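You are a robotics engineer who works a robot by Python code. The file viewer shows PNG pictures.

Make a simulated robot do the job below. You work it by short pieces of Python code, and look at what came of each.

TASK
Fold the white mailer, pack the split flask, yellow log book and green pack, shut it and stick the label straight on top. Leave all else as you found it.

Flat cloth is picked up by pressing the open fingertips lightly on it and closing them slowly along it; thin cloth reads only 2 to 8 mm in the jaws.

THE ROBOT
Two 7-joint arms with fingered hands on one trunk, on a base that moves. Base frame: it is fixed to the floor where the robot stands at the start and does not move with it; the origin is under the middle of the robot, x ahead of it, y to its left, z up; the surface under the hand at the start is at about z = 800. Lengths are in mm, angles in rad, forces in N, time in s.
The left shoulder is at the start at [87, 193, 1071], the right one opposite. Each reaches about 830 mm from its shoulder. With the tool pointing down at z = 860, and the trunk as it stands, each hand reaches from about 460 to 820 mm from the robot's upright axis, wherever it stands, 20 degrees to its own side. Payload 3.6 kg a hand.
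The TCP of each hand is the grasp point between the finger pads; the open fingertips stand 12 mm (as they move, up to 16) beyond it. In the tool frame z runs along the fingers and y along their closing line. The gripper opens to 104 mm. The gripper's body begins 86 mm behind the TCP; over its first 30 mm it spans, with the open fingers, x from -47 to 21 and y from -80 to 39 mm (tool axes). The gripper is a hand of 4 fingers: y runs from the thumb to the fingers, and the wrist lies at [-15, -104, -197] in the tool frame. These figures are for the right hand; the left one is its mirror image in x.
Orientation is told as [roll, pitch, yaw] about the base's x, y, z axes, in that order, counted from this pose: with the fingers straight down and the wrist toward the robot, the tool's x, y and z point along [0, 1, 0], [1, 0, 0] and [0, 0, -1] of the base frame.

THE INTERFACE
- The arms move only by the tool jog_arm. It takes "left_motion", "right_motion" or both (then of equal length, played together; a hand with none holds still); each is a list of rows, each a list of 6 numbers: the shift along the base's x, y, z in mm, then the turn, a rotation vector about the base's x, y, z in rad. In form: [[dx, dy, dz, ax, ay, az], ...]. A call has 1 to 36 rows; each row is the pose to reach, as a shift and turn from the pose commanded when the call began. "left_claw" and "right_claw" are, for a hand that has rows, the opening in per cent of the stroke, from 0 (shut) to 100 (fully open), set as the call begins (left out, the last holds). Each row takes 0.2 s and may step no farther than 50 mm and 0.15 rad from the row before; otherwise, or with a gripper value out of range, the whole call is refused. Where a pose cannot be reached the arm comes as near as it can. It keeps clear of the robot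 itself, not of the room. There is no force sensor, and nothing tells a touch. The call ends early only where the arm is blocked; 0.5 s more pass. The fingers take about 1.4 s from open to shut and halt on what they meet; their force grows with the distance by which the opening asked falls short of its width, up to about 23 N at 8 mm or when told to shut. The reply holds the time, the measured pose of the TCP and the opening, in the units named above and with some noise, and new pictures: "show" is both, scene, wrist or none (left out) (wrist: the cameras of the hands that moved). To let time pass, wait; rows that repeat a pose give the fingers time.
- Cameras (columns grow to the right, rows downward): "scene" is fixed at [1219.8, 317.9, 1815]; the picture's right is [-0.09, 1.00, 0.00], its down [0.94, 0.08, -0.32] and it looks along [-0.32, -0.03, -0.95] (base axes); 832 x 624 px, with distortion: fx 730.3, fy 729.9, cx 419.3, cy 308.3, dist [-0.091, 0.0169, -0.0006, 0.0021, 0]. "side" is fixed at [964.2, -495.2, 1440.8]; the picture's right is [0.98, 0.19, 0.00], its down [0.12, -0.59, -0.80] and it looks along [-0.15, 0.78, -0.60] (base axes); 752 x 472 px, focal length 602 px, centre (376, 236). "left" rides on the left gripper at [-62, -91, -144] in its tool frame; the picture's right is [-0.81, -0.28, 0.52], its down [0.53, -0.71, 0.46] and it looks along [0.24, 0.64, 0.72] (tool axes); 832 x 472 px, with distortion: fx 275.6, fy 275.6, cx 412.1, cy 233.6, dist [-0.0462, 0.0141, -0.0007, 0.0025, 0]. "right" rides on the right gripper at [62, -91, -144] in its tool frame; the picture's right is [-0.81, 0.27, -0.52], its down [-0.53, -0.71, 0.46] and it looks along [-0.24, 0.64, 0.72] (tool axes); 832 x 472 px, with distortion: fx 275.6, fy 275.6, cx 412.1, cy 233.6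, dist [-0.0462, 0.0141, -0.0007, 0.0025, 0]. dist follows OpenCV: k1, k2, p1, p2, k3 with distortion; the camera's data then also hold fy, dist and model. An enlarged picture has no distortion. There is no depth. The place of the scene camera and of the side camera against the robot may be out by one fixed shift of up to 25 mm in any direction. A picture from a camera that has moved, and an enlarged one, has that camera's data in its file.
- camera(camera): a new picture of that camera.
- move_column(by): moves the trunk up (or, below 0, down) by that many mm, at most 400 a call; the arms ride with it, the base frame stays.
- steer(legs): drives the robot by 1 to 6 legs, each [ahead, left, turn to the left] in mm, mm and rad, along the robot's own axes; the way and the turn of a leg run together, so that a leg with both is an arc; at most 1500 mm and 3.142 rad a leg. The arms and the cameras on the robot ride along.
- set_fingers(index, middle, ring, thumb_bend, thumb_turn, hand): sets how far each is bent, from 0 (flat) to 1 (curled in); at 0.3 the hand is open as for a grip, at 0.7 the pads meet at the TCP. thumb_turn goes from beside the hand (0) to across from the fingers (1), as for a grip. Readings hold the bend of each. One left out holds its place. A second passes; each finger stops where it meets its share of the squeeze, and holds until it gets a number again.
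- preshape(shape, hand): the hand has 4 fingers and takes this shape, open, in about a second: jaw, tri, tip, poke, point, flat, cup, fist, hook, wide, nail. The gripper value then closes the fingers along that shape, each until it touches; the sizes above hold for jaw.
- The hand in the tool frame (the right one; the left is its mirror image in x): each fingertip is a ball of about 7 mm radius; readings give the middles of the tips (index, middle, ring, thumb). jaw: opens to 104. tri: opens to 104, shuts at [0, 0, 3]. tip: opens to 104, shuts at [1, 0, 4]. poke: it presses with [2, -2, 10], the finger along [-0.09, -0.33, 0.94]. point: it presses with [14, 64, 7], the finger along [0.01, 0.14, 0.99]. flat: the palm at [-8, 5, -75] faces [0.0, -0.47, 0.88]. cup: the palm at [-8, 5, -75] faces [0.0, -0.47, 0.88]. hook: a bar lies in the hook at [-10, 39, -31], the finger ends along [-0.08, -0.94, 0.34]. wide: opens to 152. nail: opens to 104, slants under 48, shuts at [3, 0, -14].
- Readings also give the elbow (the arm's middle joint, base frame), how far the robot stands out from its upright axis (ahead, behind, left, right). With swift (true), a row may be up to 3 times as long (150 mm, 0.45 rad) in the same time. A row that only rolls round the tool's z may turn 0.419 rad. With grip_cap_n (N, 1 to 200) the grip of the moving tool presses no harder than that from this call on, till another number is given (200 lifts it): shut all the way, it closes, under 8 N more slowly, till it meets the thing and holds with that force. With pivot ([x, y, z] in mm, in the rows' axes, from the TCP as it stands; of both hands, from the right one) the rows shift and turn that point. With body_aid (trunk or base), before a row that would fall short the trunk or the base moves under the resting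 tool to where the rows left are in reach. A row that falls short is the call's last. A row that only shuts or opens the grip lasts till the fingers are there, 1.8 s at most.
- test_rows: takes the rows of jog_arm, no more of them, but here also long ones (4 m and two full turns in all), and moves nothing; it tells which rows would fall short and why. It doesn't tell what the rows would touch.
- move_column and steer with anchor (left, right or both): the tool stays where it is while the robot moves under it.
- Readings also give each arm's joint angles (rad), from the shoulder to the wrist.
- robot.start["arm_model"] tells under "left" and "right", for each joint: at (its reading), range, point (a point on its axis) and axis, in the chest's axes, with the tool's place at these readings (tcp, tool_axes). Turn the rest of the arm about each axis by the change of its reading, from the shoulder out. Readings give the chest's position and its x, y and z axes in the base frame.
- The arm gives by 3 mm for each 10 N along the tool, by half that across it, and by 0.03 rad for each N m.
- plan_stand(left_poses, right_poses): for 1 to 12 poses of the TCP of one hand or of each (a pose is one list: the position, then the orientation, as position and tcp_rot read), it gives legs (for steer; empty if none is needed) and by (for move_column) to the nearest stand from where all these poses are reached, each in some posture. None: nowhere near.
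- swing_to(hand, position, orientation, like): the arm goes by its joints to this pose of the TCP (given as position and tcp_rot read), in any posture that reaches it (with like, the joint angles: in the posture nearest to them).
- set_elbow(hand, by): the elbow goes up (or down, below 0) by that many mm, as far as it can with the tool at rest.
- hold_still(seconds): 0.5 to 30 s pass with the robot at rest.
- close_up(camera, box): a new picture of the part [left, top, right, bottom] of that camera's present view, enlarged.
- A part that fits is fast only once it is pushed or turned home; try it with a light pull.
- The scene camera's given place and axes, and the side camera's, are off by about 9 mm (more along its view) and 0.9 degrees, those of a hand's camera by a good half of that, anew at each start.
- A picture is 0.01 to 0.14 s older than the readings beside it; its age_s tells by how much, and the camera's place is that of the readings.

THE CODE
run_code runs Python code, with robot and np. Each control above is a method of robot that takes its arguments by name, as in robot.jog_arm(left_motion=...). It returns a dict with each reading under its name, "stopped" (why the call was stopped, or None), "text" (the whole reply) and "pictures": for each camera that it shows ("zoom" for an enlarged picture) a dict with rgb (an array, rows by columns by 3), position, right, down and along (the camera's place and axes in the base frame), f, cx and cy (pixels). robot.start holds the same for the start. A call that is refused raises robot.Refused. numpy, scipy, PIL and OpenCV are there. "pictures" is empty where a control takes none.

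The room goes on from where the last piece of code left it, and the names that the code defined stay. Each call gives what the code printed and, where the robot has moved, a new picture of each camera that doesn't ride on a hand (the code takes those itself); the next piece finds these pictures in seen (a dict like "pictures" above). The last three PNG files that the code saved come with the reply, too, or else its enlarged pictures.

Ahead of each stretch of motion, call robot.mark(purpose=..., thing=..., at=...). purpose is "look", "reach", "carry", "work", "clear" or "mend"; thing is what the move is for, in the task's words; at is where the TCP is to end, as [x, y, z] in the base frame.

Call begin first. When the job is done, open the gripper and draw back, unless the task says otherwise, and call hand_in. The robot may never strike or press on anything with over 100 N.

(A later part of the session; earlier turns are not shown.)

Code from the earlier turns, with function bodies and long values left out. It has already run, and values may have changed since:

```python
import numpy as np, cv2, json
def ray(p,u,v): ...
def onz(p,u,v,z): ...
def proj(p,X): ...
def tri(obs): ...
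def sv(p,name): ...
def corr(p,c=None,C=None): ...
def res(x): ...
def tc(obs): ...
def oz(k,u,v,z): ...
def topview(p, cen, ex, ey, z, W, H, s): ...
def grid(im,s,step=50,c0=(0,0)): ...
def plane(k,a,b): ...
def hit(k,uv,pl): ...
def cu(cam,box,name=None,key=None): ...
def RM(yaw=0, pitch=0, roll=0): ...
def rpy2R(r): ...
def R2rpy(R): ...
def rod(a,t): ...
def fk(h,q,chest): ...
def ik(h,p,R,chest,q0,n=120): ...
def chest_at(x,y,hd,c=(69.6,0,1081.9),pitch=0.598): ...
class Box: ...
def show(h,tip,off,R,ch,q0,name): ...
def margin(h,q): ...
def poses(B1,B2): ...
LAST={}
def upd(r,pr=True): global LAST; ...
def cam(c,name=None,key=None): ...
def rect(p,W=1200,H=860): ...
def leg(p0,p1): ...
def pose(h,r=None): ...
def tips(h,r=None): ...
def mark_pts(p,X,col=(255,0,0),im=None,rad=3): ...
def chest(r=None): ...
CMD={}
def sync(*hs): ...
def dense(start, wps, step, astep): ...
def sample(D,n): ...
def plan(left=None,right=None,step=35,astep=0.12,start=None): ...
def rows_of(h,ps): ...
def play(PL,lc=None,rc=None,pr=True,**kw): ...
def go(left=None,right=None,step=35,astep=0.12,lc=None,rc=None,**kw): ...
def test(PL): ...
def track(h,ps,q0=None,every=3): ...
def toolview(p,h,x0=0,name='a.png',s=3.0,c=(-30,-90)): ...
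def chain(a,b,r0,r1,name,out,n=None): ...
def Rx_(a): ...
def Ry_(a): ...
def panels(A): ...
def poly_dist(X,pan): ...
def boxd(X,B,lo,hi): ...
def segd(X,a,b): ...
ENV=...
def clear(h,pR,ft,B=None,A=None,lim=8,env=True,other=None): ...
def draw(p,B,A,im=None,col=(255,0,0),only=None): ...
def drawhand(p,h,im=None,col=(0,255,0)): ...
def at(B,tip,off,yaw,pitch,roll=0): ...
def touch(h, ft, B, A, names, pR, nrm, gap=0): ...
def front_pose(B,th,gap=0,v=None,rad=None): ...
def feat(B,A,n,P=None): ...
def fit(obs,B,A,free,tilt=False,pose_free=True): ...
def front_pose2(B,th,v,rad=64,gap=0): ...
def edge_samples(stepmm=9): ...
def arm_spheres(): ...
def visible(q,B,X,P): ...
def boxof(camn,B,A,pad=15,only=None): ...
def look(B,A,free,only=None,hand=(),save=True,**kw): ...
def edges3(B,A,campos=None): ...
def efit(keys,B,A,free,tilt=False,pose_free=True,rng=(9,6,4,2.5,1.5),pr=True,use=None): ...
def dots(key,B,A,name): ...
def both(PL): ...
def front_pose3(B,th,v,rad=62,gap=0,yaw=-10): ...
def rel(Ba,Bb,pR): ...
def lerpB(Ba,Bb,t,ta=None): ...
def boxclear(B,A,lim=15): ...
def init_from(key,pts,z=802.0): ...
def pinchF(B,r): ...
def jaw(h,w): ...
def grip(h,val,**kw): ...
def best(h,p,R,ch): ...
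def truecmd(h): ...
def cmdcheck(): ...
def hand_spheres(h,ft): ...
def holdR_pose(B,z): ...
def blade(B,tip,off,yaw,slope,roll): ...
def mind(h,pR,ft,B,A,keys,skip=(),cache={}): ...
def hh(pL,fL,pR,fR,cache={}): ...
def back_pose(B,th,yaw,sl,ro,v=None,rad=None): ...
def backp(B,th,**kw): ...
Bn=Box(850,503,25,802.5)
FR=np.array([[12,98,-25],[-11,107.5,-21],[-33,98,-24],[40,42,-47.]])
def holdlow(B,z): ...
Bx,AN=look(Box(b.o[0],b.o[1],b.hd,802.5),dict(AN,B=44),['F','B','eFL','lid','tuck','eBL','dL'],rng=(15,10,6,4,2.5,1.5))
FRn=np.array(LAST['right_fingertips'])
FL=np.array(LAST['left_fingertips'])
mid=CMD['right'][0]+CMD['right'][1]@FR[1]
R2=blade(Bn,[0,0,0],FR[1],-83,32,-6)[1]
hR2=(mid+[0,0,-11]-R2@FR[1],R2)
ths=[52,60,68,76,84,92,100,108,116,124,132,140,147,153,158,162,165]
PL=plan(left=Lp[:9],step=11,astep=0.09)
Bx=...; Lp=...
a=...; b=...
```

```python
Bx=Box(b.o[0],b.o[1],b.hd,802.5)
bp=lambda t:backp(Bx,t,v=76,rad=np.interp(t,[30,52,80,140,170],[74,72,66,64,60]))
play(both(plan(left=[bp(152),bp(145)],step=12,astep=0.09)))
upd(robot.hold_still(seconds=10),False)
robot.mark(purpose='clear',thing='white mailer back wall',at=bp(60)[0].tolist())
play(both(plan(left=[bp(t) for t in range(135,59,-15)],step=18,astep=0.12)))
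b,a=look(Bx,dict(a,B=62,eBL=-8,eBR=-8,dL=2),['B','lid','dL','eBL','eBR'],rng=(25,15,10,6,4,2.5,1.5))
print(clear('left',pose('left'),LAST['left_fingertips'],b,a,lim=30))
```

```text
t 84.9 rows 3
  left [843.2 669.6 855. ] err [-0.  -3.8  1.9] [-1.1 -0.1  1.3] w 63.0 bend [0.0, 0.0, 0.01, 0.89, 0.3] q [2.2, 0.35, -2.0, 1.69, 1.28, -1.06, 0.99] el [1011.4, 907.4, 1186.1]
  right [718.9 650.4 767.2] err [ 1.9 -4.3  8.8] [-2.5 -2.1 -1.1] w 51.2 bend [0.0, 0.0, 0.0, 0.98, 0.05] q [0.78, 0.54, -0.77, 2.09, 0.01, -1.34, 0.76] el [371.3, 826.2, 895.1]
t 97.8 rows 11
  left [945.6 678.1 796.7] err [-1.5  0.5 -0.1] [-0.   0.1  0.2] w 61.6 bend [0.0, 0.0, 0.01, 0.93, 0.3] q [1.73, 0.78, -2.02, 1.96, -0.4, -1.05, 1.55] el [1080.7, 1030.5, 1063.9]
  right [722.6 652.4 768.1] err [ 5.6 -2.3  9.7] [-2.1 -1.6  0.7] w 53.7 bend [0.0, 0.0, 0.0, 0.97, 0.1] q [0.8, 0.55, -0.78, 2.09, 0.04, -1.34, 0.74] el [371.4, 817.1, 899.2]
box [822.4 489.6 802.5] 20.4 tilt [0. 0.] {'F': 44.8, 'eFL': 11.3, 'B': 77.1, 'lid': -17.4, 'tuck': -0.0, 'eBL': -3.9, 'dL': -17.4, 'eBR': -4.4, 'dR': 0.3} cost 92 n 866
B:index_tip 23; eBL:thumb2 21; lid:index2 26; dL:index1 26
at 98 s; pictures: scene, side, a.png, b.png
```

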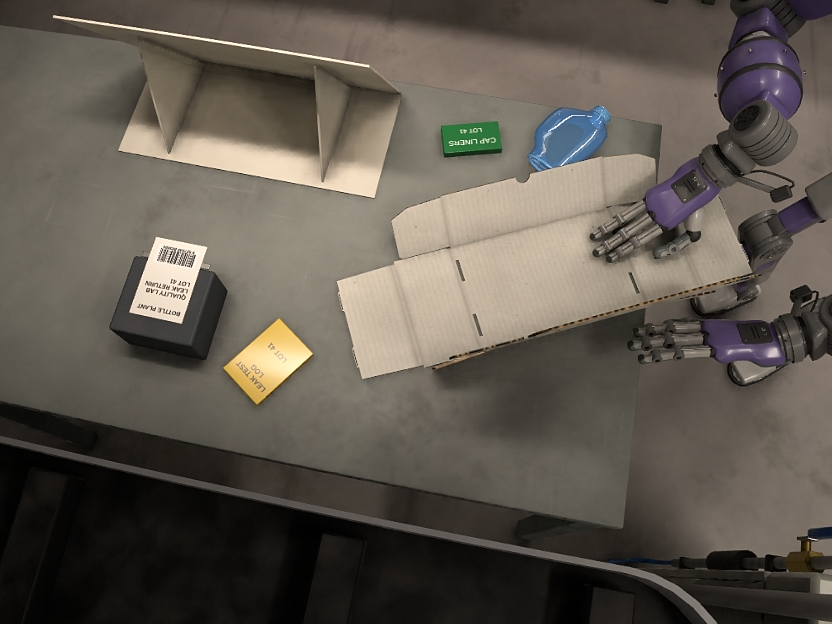

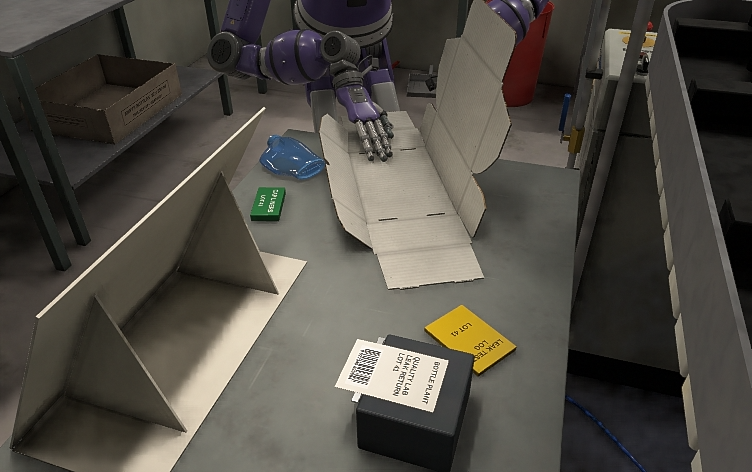

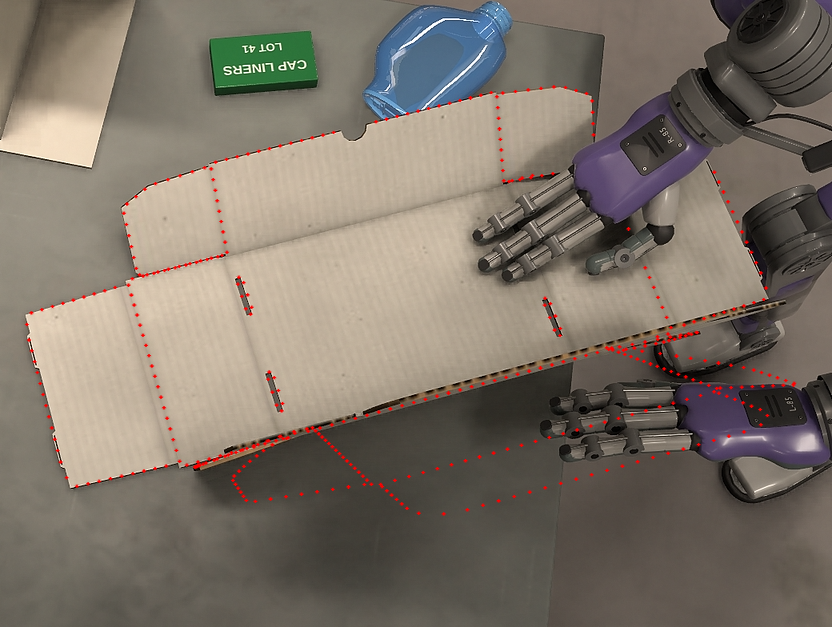

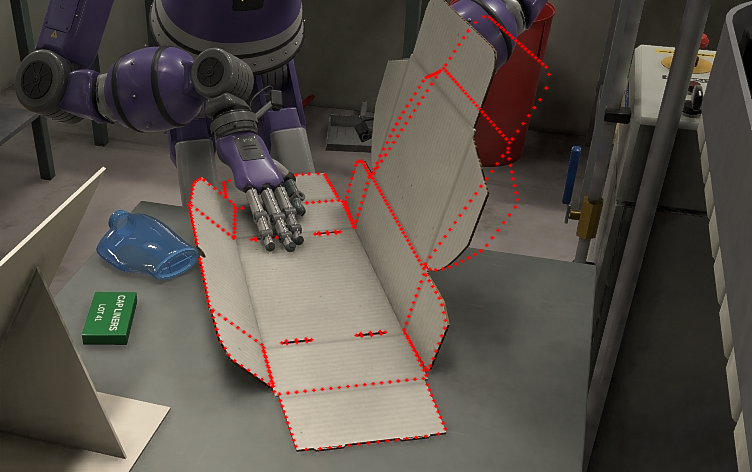

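```python
Bx,AN=look(b,dict(a,B=76,lid=0,dL=1,eBL=-4,eBR=-4,dR=0,tuck=0),['B','lid','dL','eBL','eBR','F','eFL'],rng=(10,6,4,2.5,1.5),save=False)
upd(robot.hold_still(seconds=5),False)
Bx,AN=look(Bx,AN,['B','lid','dL','eBL','eBR','F','eFL'],rng=(10,6,4,2.5,1.5))
```

```text
box [822.3 489.6 802.5] 20.4 tilt [0. 0.] {'F': 44.9, 'eFL': 11.4, 'B': 76.3, 'lid': 0.1, 'tuck': 0, 'eBL': -4.0, 'dL': 1.0, 'eBR': -4.0, 'dR': 0} cost 102 n 854
box [822.3 489.6 802.5] 20.4 tilt [0. 0.] {'F': 44.9, 'eFL': 11.4, 'B': 76.3, 'lid': 0.1, 'tuck': 0, 'eBL': -4.0, 'dL': 1.0, 'eBR': -4.0, 'dR': 0} cost 101 n 855
at 103 s; pictures: scene, side, a.png, b.png
```

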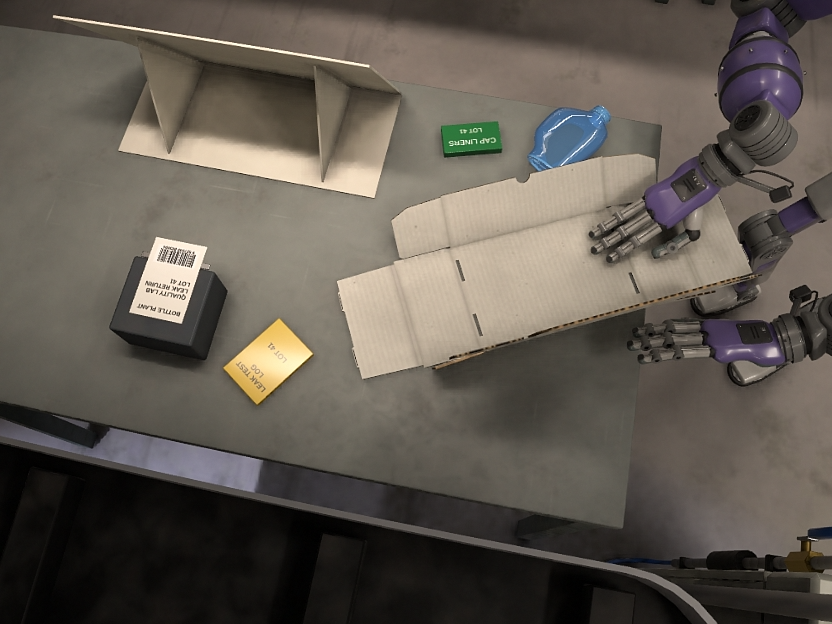

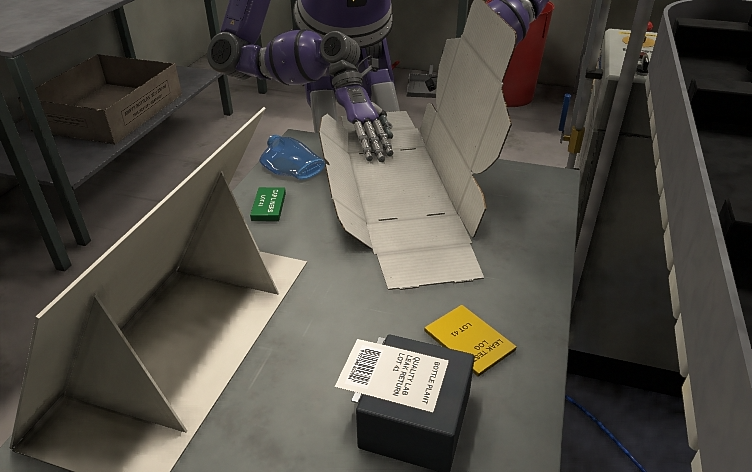

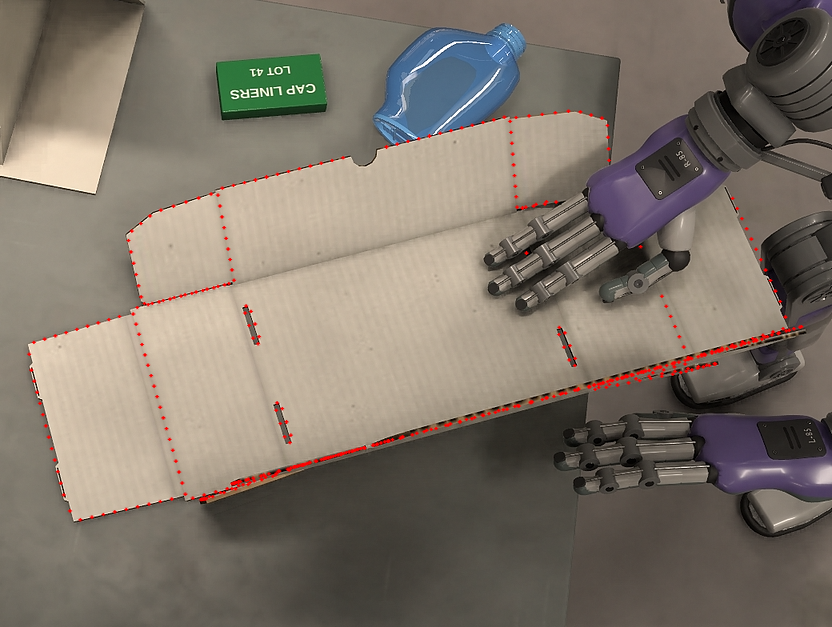

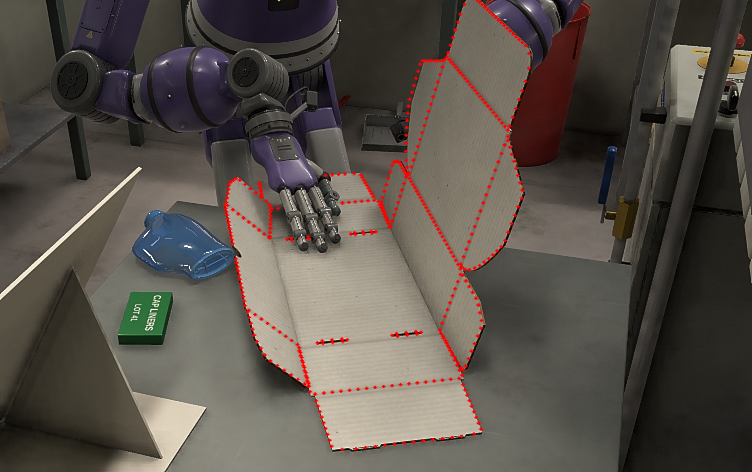

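```python
AN=dict(F=44.9,eFL=11.4,B=76.3,eBL=-4,eBR=-4)
Bn=Box(*(Bx.w(48,0)[:2]),20.4,802.5); print(Bn.o)
eu_=Bx.R[:,0]
apL=[blade(Bx,[165,120,58],FL[0],-104,6,18),blade(Bx,[190,205,70],FL[0],-104,8,8),blade(Bx,[165,232,85],FL[0],-102,10,0)]
dr=[(CMD['right'][0]+eu_*s_+[0,0,6],CMD['right'][1]) for s_ in(0,0,4,14,26,38,50,60)]
PL=plan(left=apL,step=26); n=len(PL['left']); print(n); PL['right']=dr; PL['left']+= [PL['left'][-1]]*(len(dr)-n)
for i,l in enumerate(PL['left']): print(i,clear('left',l,FL,lerpB(Bx,Bn,np.linalg.norm((dr[i][0]-CMD['right'][0])[:2])/48),AN,lim=20,other=(dr[i],FR)))
print(clear('left',PL['left'][-1],jaw('left',104),Bn,AN,lim=25)); test(PL)
```

```text
[867.3 506.3 802.5]
8
0 
1 
2 
3 
4 
5 
6 
7 

every row is in reach
left fingertips at the last pose, as now bent (base frame): [[895.0, 764.0, 888.0], [920.0, 755.0, 887.0], [940.0, 769.0, 888.0], [851.0, 823.0, 869.0]]
right fingertips at the last pose, as now bent (base frame): [[845.0, 602.0, 804.0], [831.0, 581.0, 800.0], [806.0, 577.0, 803.0], [831.0, 669.0, 812.0]]
at 103 s; pictures: scene, side
```

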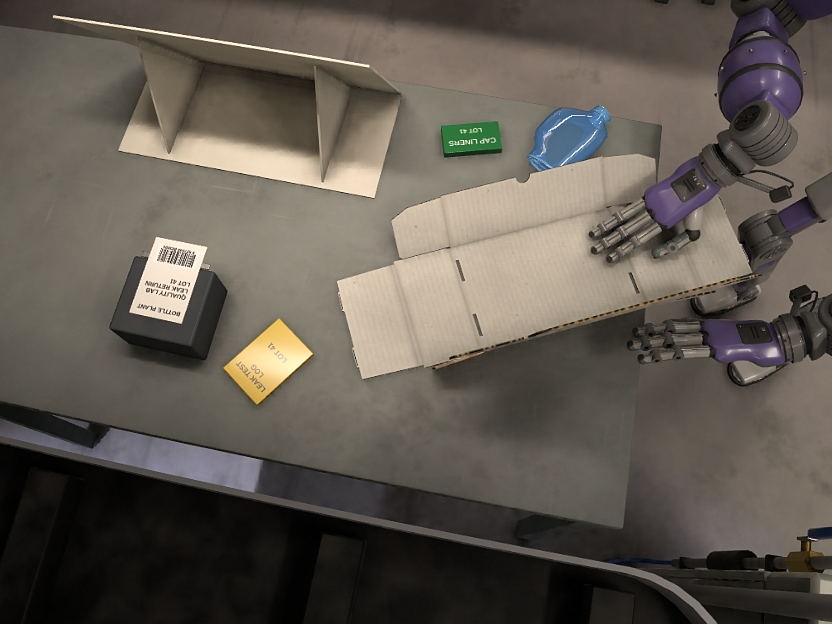

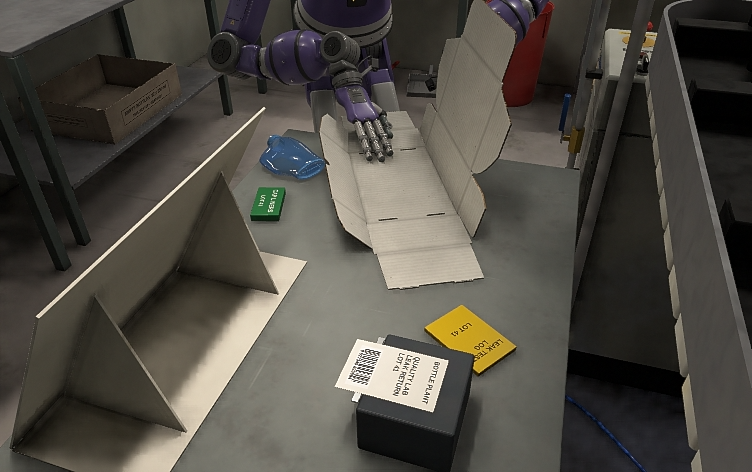

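```python
robot.mark(purpose='carry',thing='white mailer',at=dr[-1][0].tolist())
play(PL)
upd(robot.preshape(shape='jaw',hand='left'),False)
Bx,AN=look(Bn,AN,['B','F','eFL'],rng=(25,15,10,6,4,2.5,1.5)); print([Bx.b(t) for t in tips('right')],LAST['left_fingertips'])
```

```text
t 105.7 rows 8
  left [897.2 838.9 823.1] err [ 0.5 -1.8  0. ] [ 0.1 -0.1  0.1] w 61.1 bend [0.0, 0.0, 0.01, 0.9, 0.3] q [1.58, 1.19, -2.06, 2.49, -0.56, -1.1, 1.75] el [1106.3, 1161.7, 1074.0]
  right [774.9 670.9 772.9] err [ 1.6 -4.7  8.5] [-2.4 -2.  -1. ] w 50.2 bend [0.0, 0.0, 0.0, 0.99, 0.05] q [0.86, 0.37, -0.86, 2.01, -0.07, -1.44, 0.77] el [425.0, 821.6, 880.0]
box [867.7 507.1 802.5] 18.58 tilt [0. 0.] {'F': 44.8, 'eFL': 11.1, 'B': 75.0, 'eBL': -4, 'eBR': -4} cost 77 n 858
[array([ 6.8, 99.8,  4.1]), array([-11.6,  81.5,   4.6]), array([-34.6,  81.8,  12.7]), array([ 19.1, 162.8,  17.5])] [[-6.2, 58.0, 3.2], [10.7, 58.6, 4.5], [27.0, 59.4, -0.9], [-2.5, -57.2, 2.4]]
at 107 s; pictures: scene, side, a.png, b.png
```

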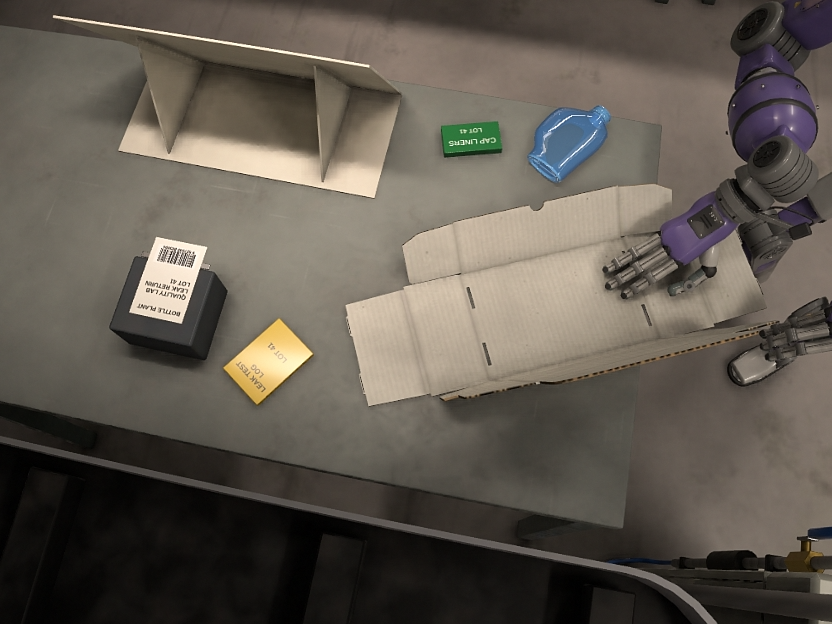

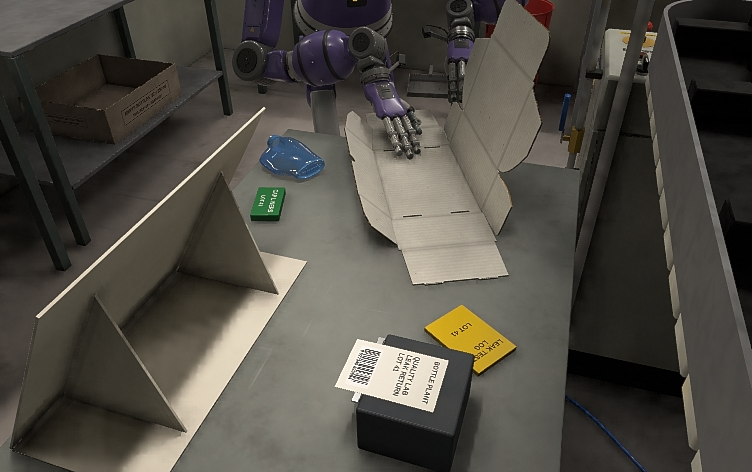

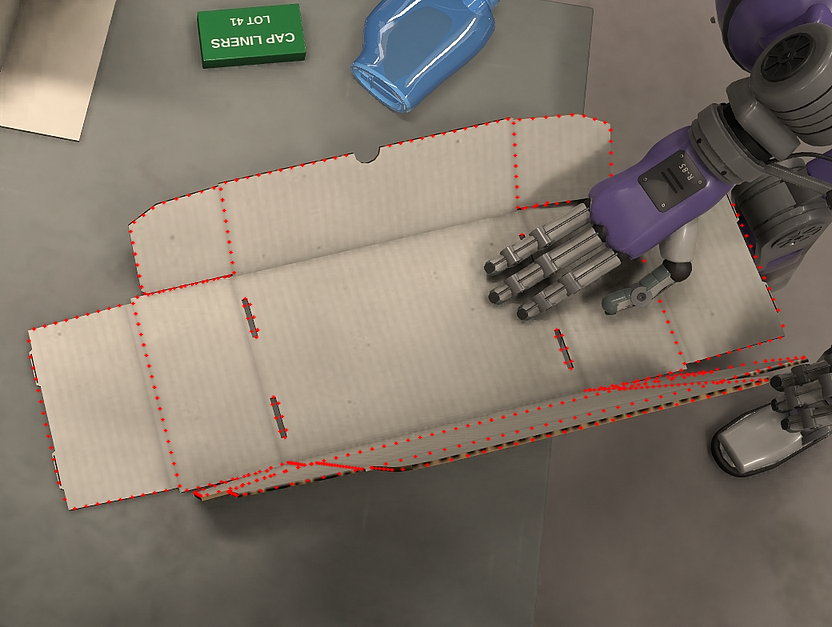

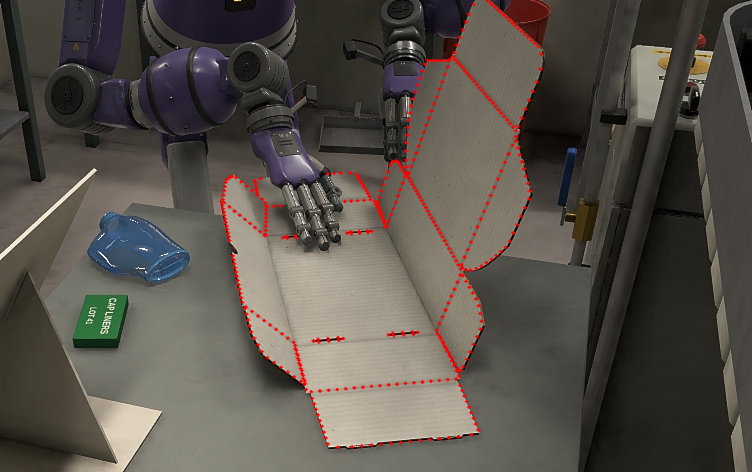

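```python
JL=jaw('left',104); JR=jaw('right',104)
def jawat(B,p,yaw,pitch=0,roll=0): return at(B,p,[0,0,0],yaw,pitch,roll)
def frontR(B,th,v=-5):
    I=lambda xs,ys:np.interp(th,xs,ys)
    t=np.radians(th); d=np.array([-np.cos(t),0,np.sin(t)]); n=np.array([-np.sin(t),0,-np.cos(t)])
    w=blade(B,np.array([-81,v,-1.5])+d*I([45,90,143],[64,62,62])+n*8.5,FR[1],-20,I([45,80,143],[28,36,50]),0)
    ft=B.b(w[0]+FR[:3]@w[1].T); pen=8.5-((ft-[-81,0,-1.5])@n).min(); return (w[0]+B.R@n*pen,w[1])
holdL=jawat(Bx,[38,-20,11],-90,-1)
apR=[(*blade(Bx,[-14,78,30],FR[1],-80,29,-6),20),blade(Bx,[-55,45,88],FR[1],-58,28,-2),blade(Bx,[-140,15,86],FR[1],-32,28,0),blade(Bx,[-170,0,58],FR[1],-22,28,0),(*blade(Bx,[-152,-5,38],FR[1],-20,28,0),18)]
apL=[jawat(Bx,[95,290,28],-98,24),jawat(Bx,[48,225,45],-92,16),jawat(Bx,[38,70,48],-90,4),jawat(Bx,[38,-15,32],-90,0),(*jawat(Bx,[38,-20,2],-90,-1),8)]
PR=plan(right=apR,step=34,astep=0.13)['right']; PLf=plan(left=apL,step=36)['left']; print(len(PR),len(PLf))
PLf=[CMD['left']]*2+PLf; PR+=[PR[-1]]*(len(PLf)-len(PR)); PL={'left':PLf,'right':PR}
for i,(l,r_) in enumerate(zip(PLf,PR)): print(i,clear('left',l,JL,Bx,AN,lim=12,other=(r_,FR)),'|',clear('right',r_,FR,Bx,AN,lim=12))
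for t in[46,60,90,120,135,143]: print(t,clear('right',frontR(Bx,t),FR,Bx,dict(AN,F=t,eFL=11-max(0,t-110)),lim=10,other=(holdL,JL)),'|',clear('left',holdL,JL,Bx,dict(AN,F=t),lim=20))
test(PL); test({'right':PR+[frontR(Bx,t) for t in range(50,146,10)]})
```

```text
12 14
0  | base:middle_tip 6; table:middle_tip 10
1  | 
2  | 
3 eBL:ring_tip 1 | 
4 eBL:ring_tip 10 | 
5  | 
6  | 
7  | 
8  | 
9  | 
10  | 
11  | flask:thumb_tip 6
12  | flask:thumb_tip 6
13 base:middle_tip 6; B:ring_tip 11; table:middle_tip 9 | flask:thumb_tip 6
14 base:middle_tip -2; B:ring_tip 9; table:middle_tip 1 | flask:thumb_tip 6
15 base:thumb_tip -7; B:ring_tip 7; table:middle_tip -7 | flask:thumb_tip 6
46 F:index_tip -0; flask:thumb_tip 6 | base:middle_tip -2; B:ring_tip 9; table:middle_tip 2
60 F:index_tip -0 | base:middle_tip -2; B:ring_tip 9; table:middle_tip 2
90 F:middle_tip -0 | base:middle_tip -2; B:ring_tip 9; table:middle_tip 2
120 F:middle_tip -0 | base:middle_tip -2; B:ring_tip 9; table:middle_tip 2
135 F:middle_tip 0 | base:middle_tip -2; B:ring_tip 9; table:middle_tip 2
143 F:middle_tip -0 | base:middle_tip -2; B:ring_tip 9; table:middle_tip 2
every row is in reach
left fingertips at the last pose, as now bent (base frame): [[923.0, 442.0, 801.0], [939.0, 447.0, 800.0], [954.0, 452.0, 804.0], [889.0, 554.0, 804.0]]
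right fingertips at the last pose, as now bent (base frame): [[715.0, 475.0, 845.0], [727.0, 453.0, 843.0], [719.0, 431.0, 850.0], [658.0, 506.0, 859.0]]
every row is in reach
right fingertips at the last pose, as now bent (base frame): [[824.0, 511.0, 855.0], [835.0, 489.0, 850.0], [830.0, 467.0, 858.0], [777.0, 542.0, 890.0]]
at 107 s; pictures: scene, side
```

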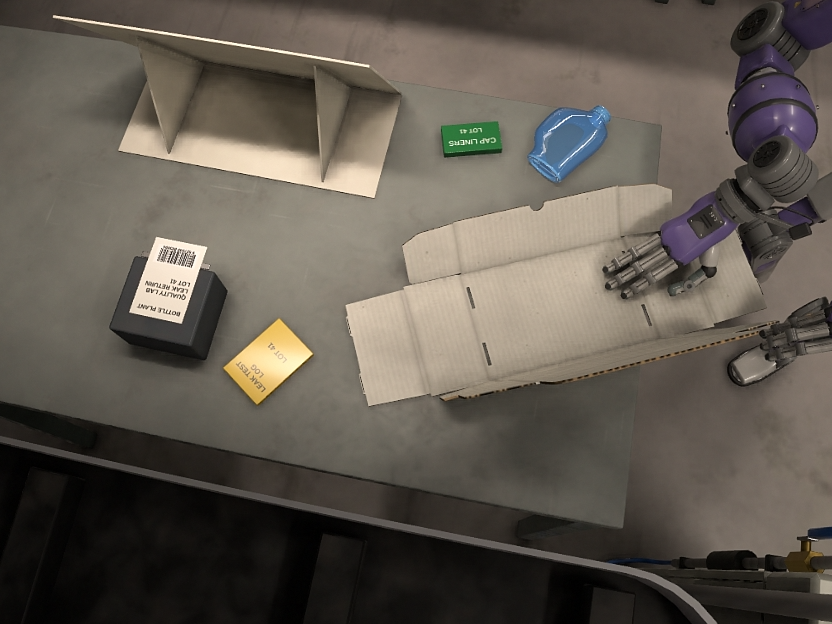

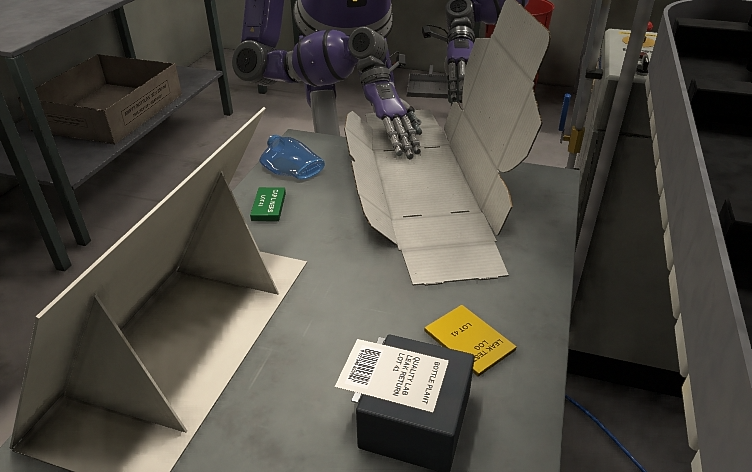

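```python
cu('scene',[515,95,625,195],'a.png','A2'); cu('side',[245,120,345,190],'b.png','B2')
def frontR(B,th,v=-28):
    I=lambda xs,ys:np.interp(th,xs,ys)
    t=np.radians(th); d=np.array([-np.cos(t),0,np.sin(t)]); n=np.array([-np.sin(t),0,-np.cos(t)])
    w=blade(B,np.array([-81,v,-1.5])+d*I([45,90,143],[66,62,62])+n*8.5,FR[1],-16,I([45,80,143],[32,37,50]),0)
    ft=B.b(w[0]+FR[:3]@w[1].T); pen=8.5-((ft-[-81,0,-1.5])@n).min(); return (w[0]+B.R@n*pen,w[1])
apR=[(*blade(Bx,[-14,78,30],FR[1],-80,29,-6),20),blade(Bx,[-55,40,90],FR[1],-58,29,-2),blade(Bx,[-140,-5,88],FR[1],-30,31,0),blade(Bx,[-168,-24,60],FR[1],-18,32,0),(*blade(Bx,[-152,-28,41],FR[1],-16,32,0),18)]
apL=[jawat(Bx,[72,300,22],-97,26),jawat(Bx,[40,230,42],-92,18),jawat(Bx,[38,70,48],-90,4),jawat(Bx,[38,-15,32],-90,0),(*jawat(Bx,[38,-20,2],-90,-1),8)]
PR=plan(right=apR,step=34,astep=0.13)['right']; PLf=plan(left=apL,step=36)['left']
PLf=[CMD['left']]*2+PLf; PR+=[PR[-1]]*(len(PLf)-len(PR)); PL={'left':PLf,'right':PR}
for i,(l,r_) in enumerate(zip(PLf,PR)): print(i,clear('left',l,JL,Bx,AN,lim=10,other=(r_,FR)),'|',clear('right',r_,FR,Bx,AN,lim=14))
test(PL); test({'right':PR+[frontR(Bx,t) for t in range(50,146,10)]})
```

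```text
0  | base:middle_tip 5; table:middle_tip 9
1  | 
2  | 
3  | 
4  | 
5  | 
6  | 
7  | 
8  | 
9  | 
10  | 
11  | 
12  | F:index_tip 11; flask:thumb_tip 14
13  | F:index_tip 11; flask:thumb_tip 14
14 base:middle_tip 5; table:middle_tip 9 | F:index_tip 11; flask:thumb_tip 14
15 base:middle_tip -3; B:ring_tip 9; table:middle_tip 1 | F:index_tip 11; flask:thumb_tip 14
16 base:thumb_tip -7; B:ring_tip 7; table:middle_tip -7 | F:index_tip 11; flask:thumb_tip 14
every row is in reach
left fingertips at the last pose, as now bent (base frame): [[923.0, 442.0, 801.0], [939.0, 447.0, 800.0], [954.0, 452.0, 804.0], [889.0, 554.0, 804.0]]
right fingertips at the last pose, as now bent (base frame): [[721.0, 453.0, 849.0], [734.0, 431.0, 846.0], [729.0, 409.0, 853.0], [664.0, 479.0, 867.0]]
every row is in reach
right fingertips at the last pose, as now bent (base frame): [[830.0, 489.0, 855.0], [842.0, 467.0, 850.0], [839.0, 445.0, 858.0], [781.0, 516.0, 890.0]]
at 107 s; pictures: scene, side, a.png, b.png
```

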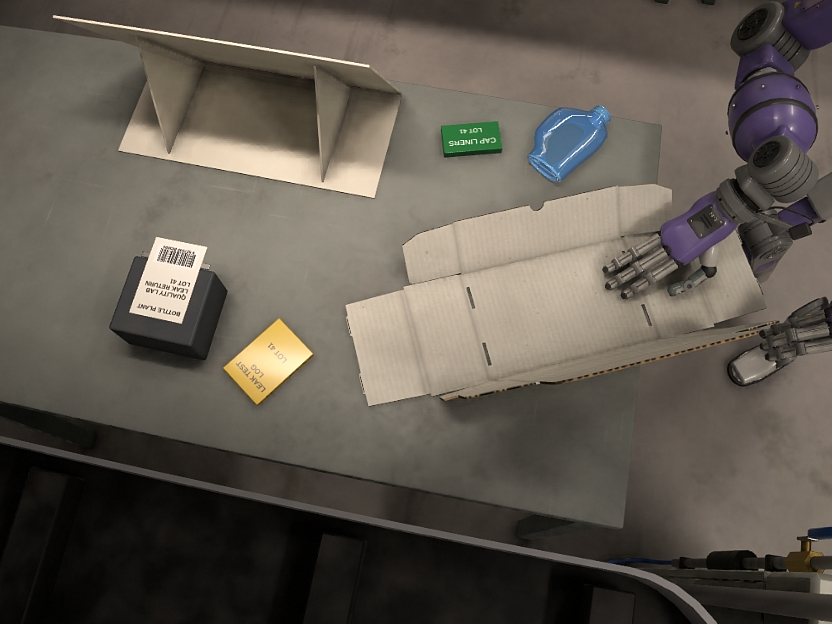

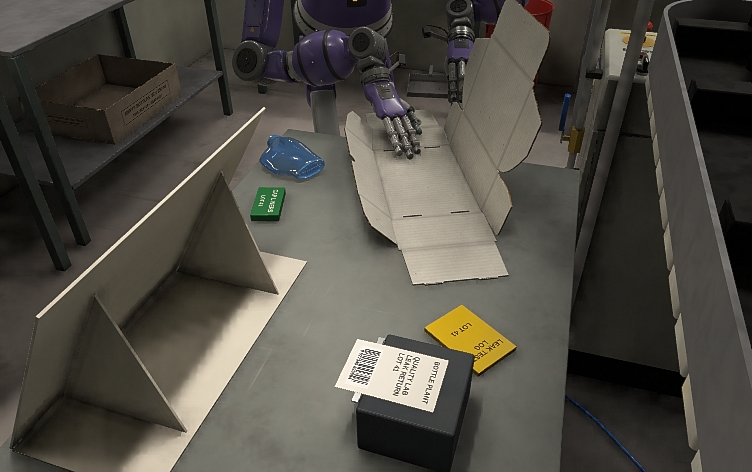

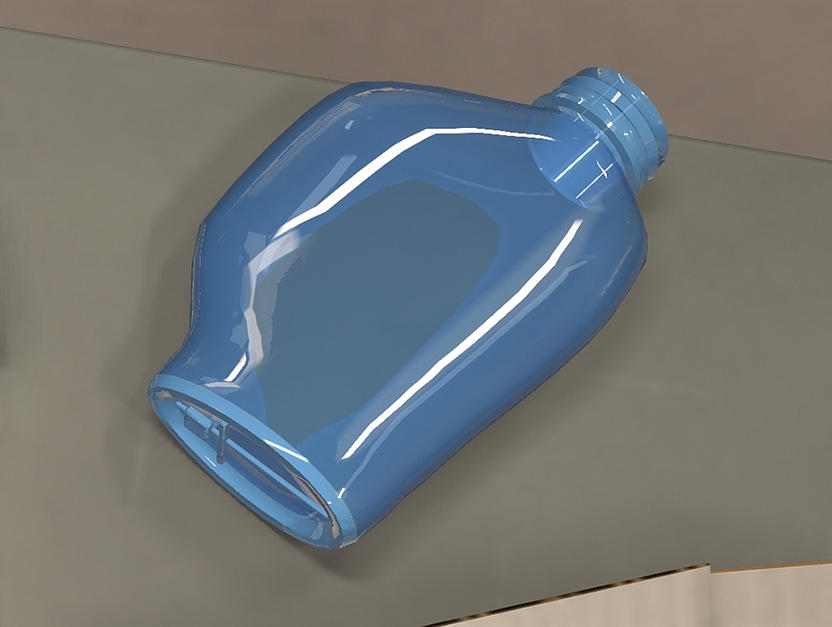

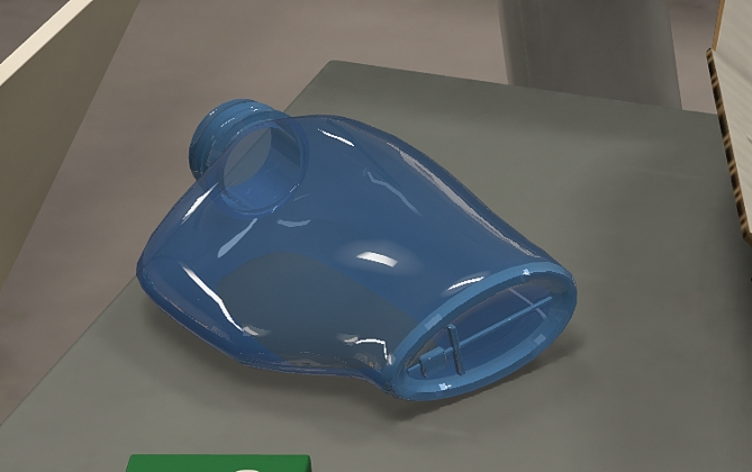

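```python
print('flask base',tc([('A2',250,462),('B2',484,333)]),'neck',tc([('A2',583,160),('B2',262,167)]))
robot.mark(purpose='reach',thing='white mailer front wall',at=PR[-1][0].tolist())
play(PL); print([Bx.b(t) for t in tips('left')])
b,a=look(Bx,AN,['B','F'],save=False)
if np.linalg.norm(b.o-Bx.o)<6:
    Bx=b; FR=np.array(LAST['right_fingertips'])
    W=[frontR(Bx,t) for t in range(48,145,8)]
    robot.mark(purpose='work',thing='white mailer front wall',at=W[-1][0].tolist())
    play(both(plan(right=W,step=11,astep=0.09)))
    b,a=look(Bx,dict(AN,F=138,eFL=-8,eFR=-12),['F','eFL','eFR'],rng=(15,10,6,4,2.5,1.5))
    print(clear('right',pose('right'),LAST['right_fingertips'],b,a))
```

```text
flask base (array([653.1, 477.4, 817. ]), [0.20713751573542297, 0.20713751573560613]) neck (array([560.1, 558.6, 817.8]), [0.36367511927157686, 0.3636751192718353])
t 110.5 rows 17
  left [911.7 496.2 814.7] err [ 1.6 -4.  10.2] [-1.5 -0.5  0. ] w 96.3 bend [0.31, 0.31, 0.3, 0.33, 0.97] q [1.83, 0.13, -1.63, 0.87, 0.94, -0.85, 0.86] el [949.4, 874.5, 1079.6]
  right [628.7 438.6 819.4] err [2.3 0.3 4.3] [-0.  -0.7  0.2] w 49.8 bend [0.04, 0.0, 0.0, 0.99, 0.06] q [1.46, 0.6, -0.6, 0.8, 1.51, -1.35, -1.29] el [416.6, 691.5, 1022.9]
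[array([ 32.1, -82.3,   9.6]), array([ 49.2, -82.4,   9.4]), array([ 66.7, -83.4,  13.2]), array([37. , 34.7, 10. ])]
box [868.4 504.7 802.5] 15.34 tilt [0. 0.] {'F': 31.1, 'eFL': 11.1, 'B': 76.3, 'eBL': -4, 'eBR': -4} cost 74 n 731
t 113.4 rows 12
  right [734.  477.5 854.5] err [ 0.7 -2.2  3.7] [-0.2 -0.3 -0.5] w 51.8 bend [0.0, 0.0, 0.0, 0.98, 0.05] q [1.62, 0.4, -0.83, 0.96, 1.18, -1.42, -0.75] el [487.1, 678.1, 1044.4]
  left [913.6 493.1 813.3] err [ 3.5 -7.1  8.8] [-1.7 -0.7  0.1] w 97.3 bend [0.31, 0.3, 0.3, 0.33, 0.97] q [1.83, 0.13, -1.63, 0.87, 0.94, -0.84, 0.87] el [949.4, 874.5, 1079.6]
box [874.6 506.9 802.5] 12.72 tilt [0. 0.] {'F': 138.0, 'eFL': 9.0, 'B': 75.0, 'eBL': -4, 'eBR': -4, 'eFR': -1.1} cost 76 n 695
F:middle_tip 1
at 113 s; pictures: scene, side, a.png, b.png
```

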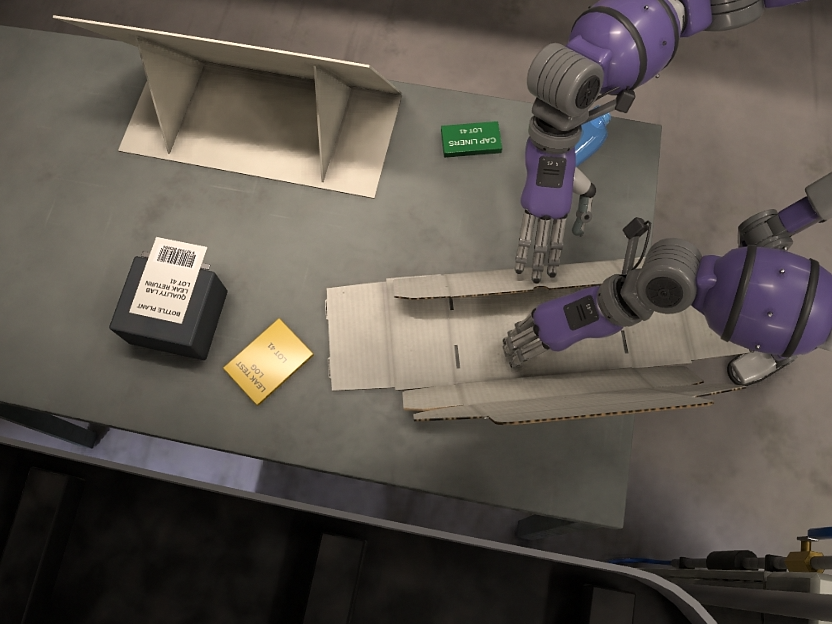

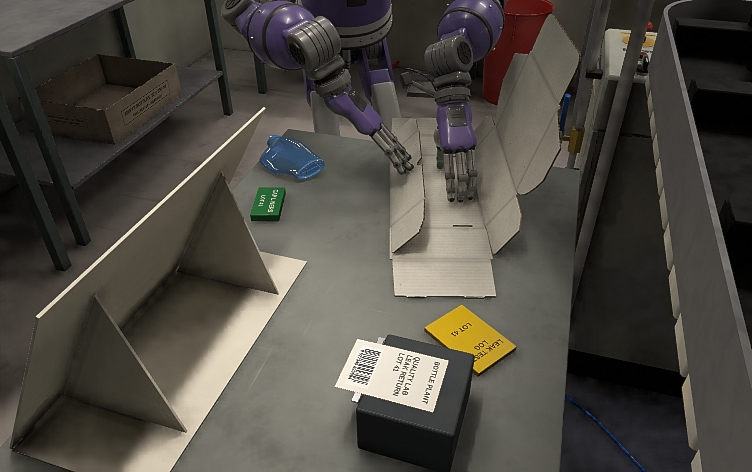

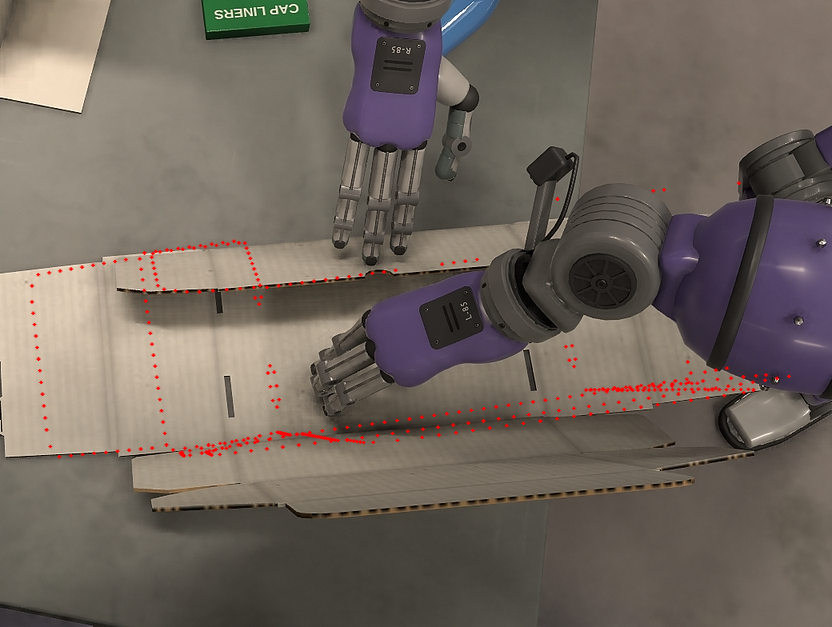

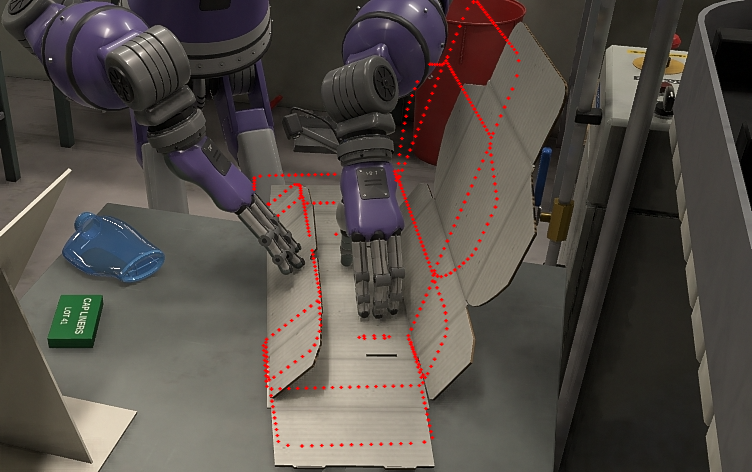

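```python
b=init_from('A',dict(slRb=(229,396),slLb=(530,370),inRb=(5,457),owRb=(120,456)))
b,a=look(b,dict(AN,F=128,eFL=5,eFR=-1,B=75),['F','eFL','eFR','B'],rng=(15,10,6,4,2.5,1.5))
print(clear('right',pose('right'),LAST['right_fingertips'],b,a),'|',clear('left',pose('left'),LAST['left_fingertips'],b,a,lim=25)); print([b.b(t) for t in tips('right')],[b.b(t) for t in tips('left')]); cam('left','c.png')
```

```text
box [890.1 476.8 802. ] 10.02 tilt [0. 0.] {'F': 133.2, 'eFL': -0.6, 'B': 77.0, 'eBL': -4, 'eBR': -4, 'eFR': -0.6} cost 78 n 718
F:middle_tip 2 | base:thumb_tip 1; B:ring_tip 12; table:thumb_tip 4
[array([-50.7,  19.5,  55.3]), array([-48.2,  -1.5,  48.9]), array([-61.8, -24.2,  52.1]), array([-95.3,  55.8,  90.2])] [array([ 28.5, -46.3,   9. ]), array([ 44.5, -44.9,   8. ]), array([ 62.9, -42.2,  12.6]), array([17.1, 70.7,  8.3])]
at 113 s; pictures: a.png, b.png, c.png
```

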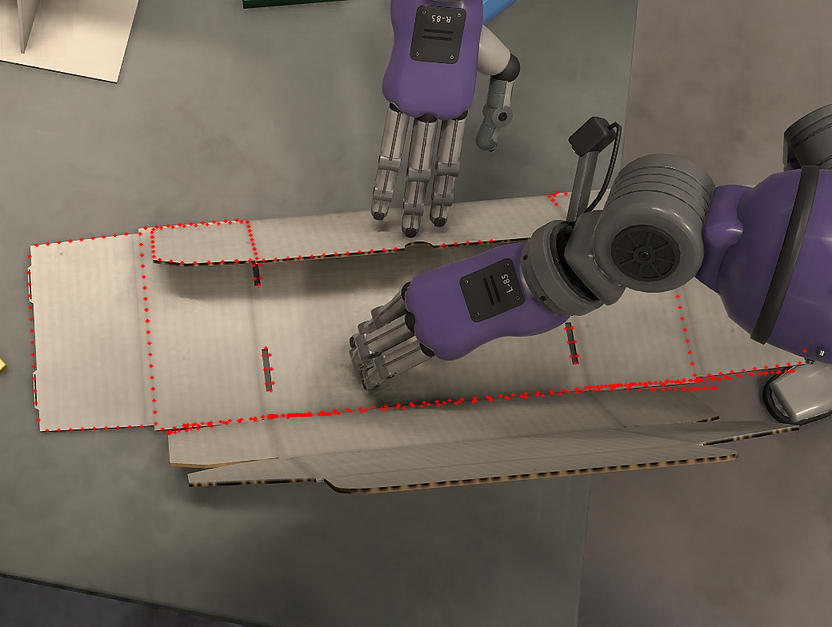

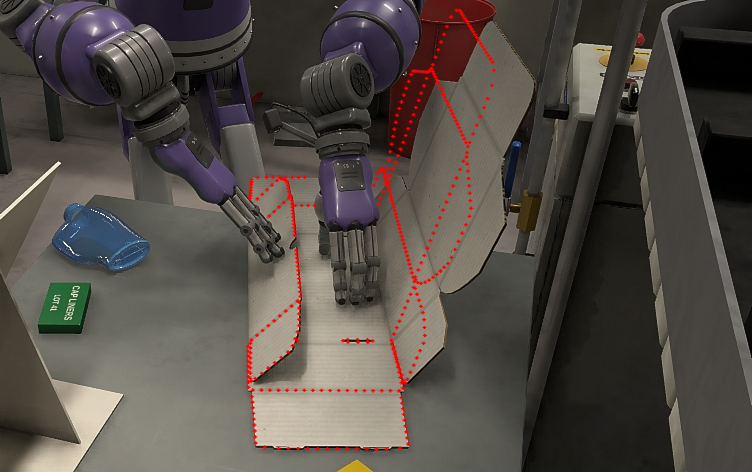

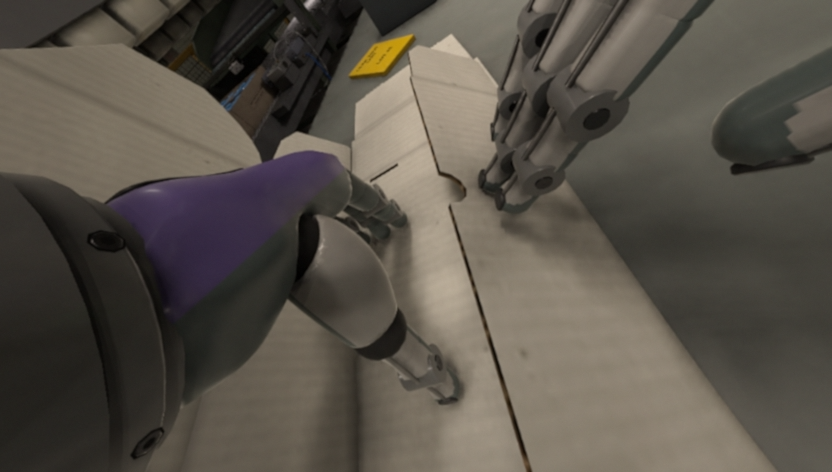

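```python
b,a=look(b,dict(a,B=62,lid=0,dL=-5),['F','B','lid','dL','eBL','eBR'],rng=(15,10,6,4,2.5,1.5))
def fore(h,pR,el):
    w=pR[0]+pR[1]@np.array([-15 if h=='right' else 15,-104,-197.]); e=np.array(el,float)
    t=np.array([0.18,0.3,0.42,0.55,0.7,0.85,1]); return w+(e-w)*t[:,None],np.array([44,54,56,52,42,42,46.])
def armclear(h,pR,el,B,A,lim=25):
    X,r=fore(h,pR,el); o=[]; Xb=(X-B.o)@B.R
    for k,pan in panels(A).items():
        d=(poly_dist(Xb,pan)-r).min()
        if d<lim: o.append('%s %.0f'%(k,d))
    for k,f in ENV.items():
        d=(f(X)-r).min()
        if d<lim: o.append('%s %.0f'%(k,d))
    return 'ARM '+'; '.join(o) if o else ''
print(armclear('left',pose('left'),LAST['left_elbow'],b,a),'| at rest:',armclear('left',pose('left'),LAST['left_elbow'],b,dict(a,B=76,lid=0,dL=0),60))
print(b.b(LAST['left_elbow']))
```

```text
box [890.6 476.7 802. ] 9.91 tilt [0. 0.] {'F': 133.0, 'eFL': -0.6, 'B': 56.7, 'eBL': -3.5, 'eBR': -3.0, 'eFR': -0.6, 'lid': 17.0, 'dL': 1.9} cost 67 n 772
 | at rest: ARM lid 60; dL 27
[126.4 381.7 277.6]
at 113 s; pictures: a.png, b.png
```

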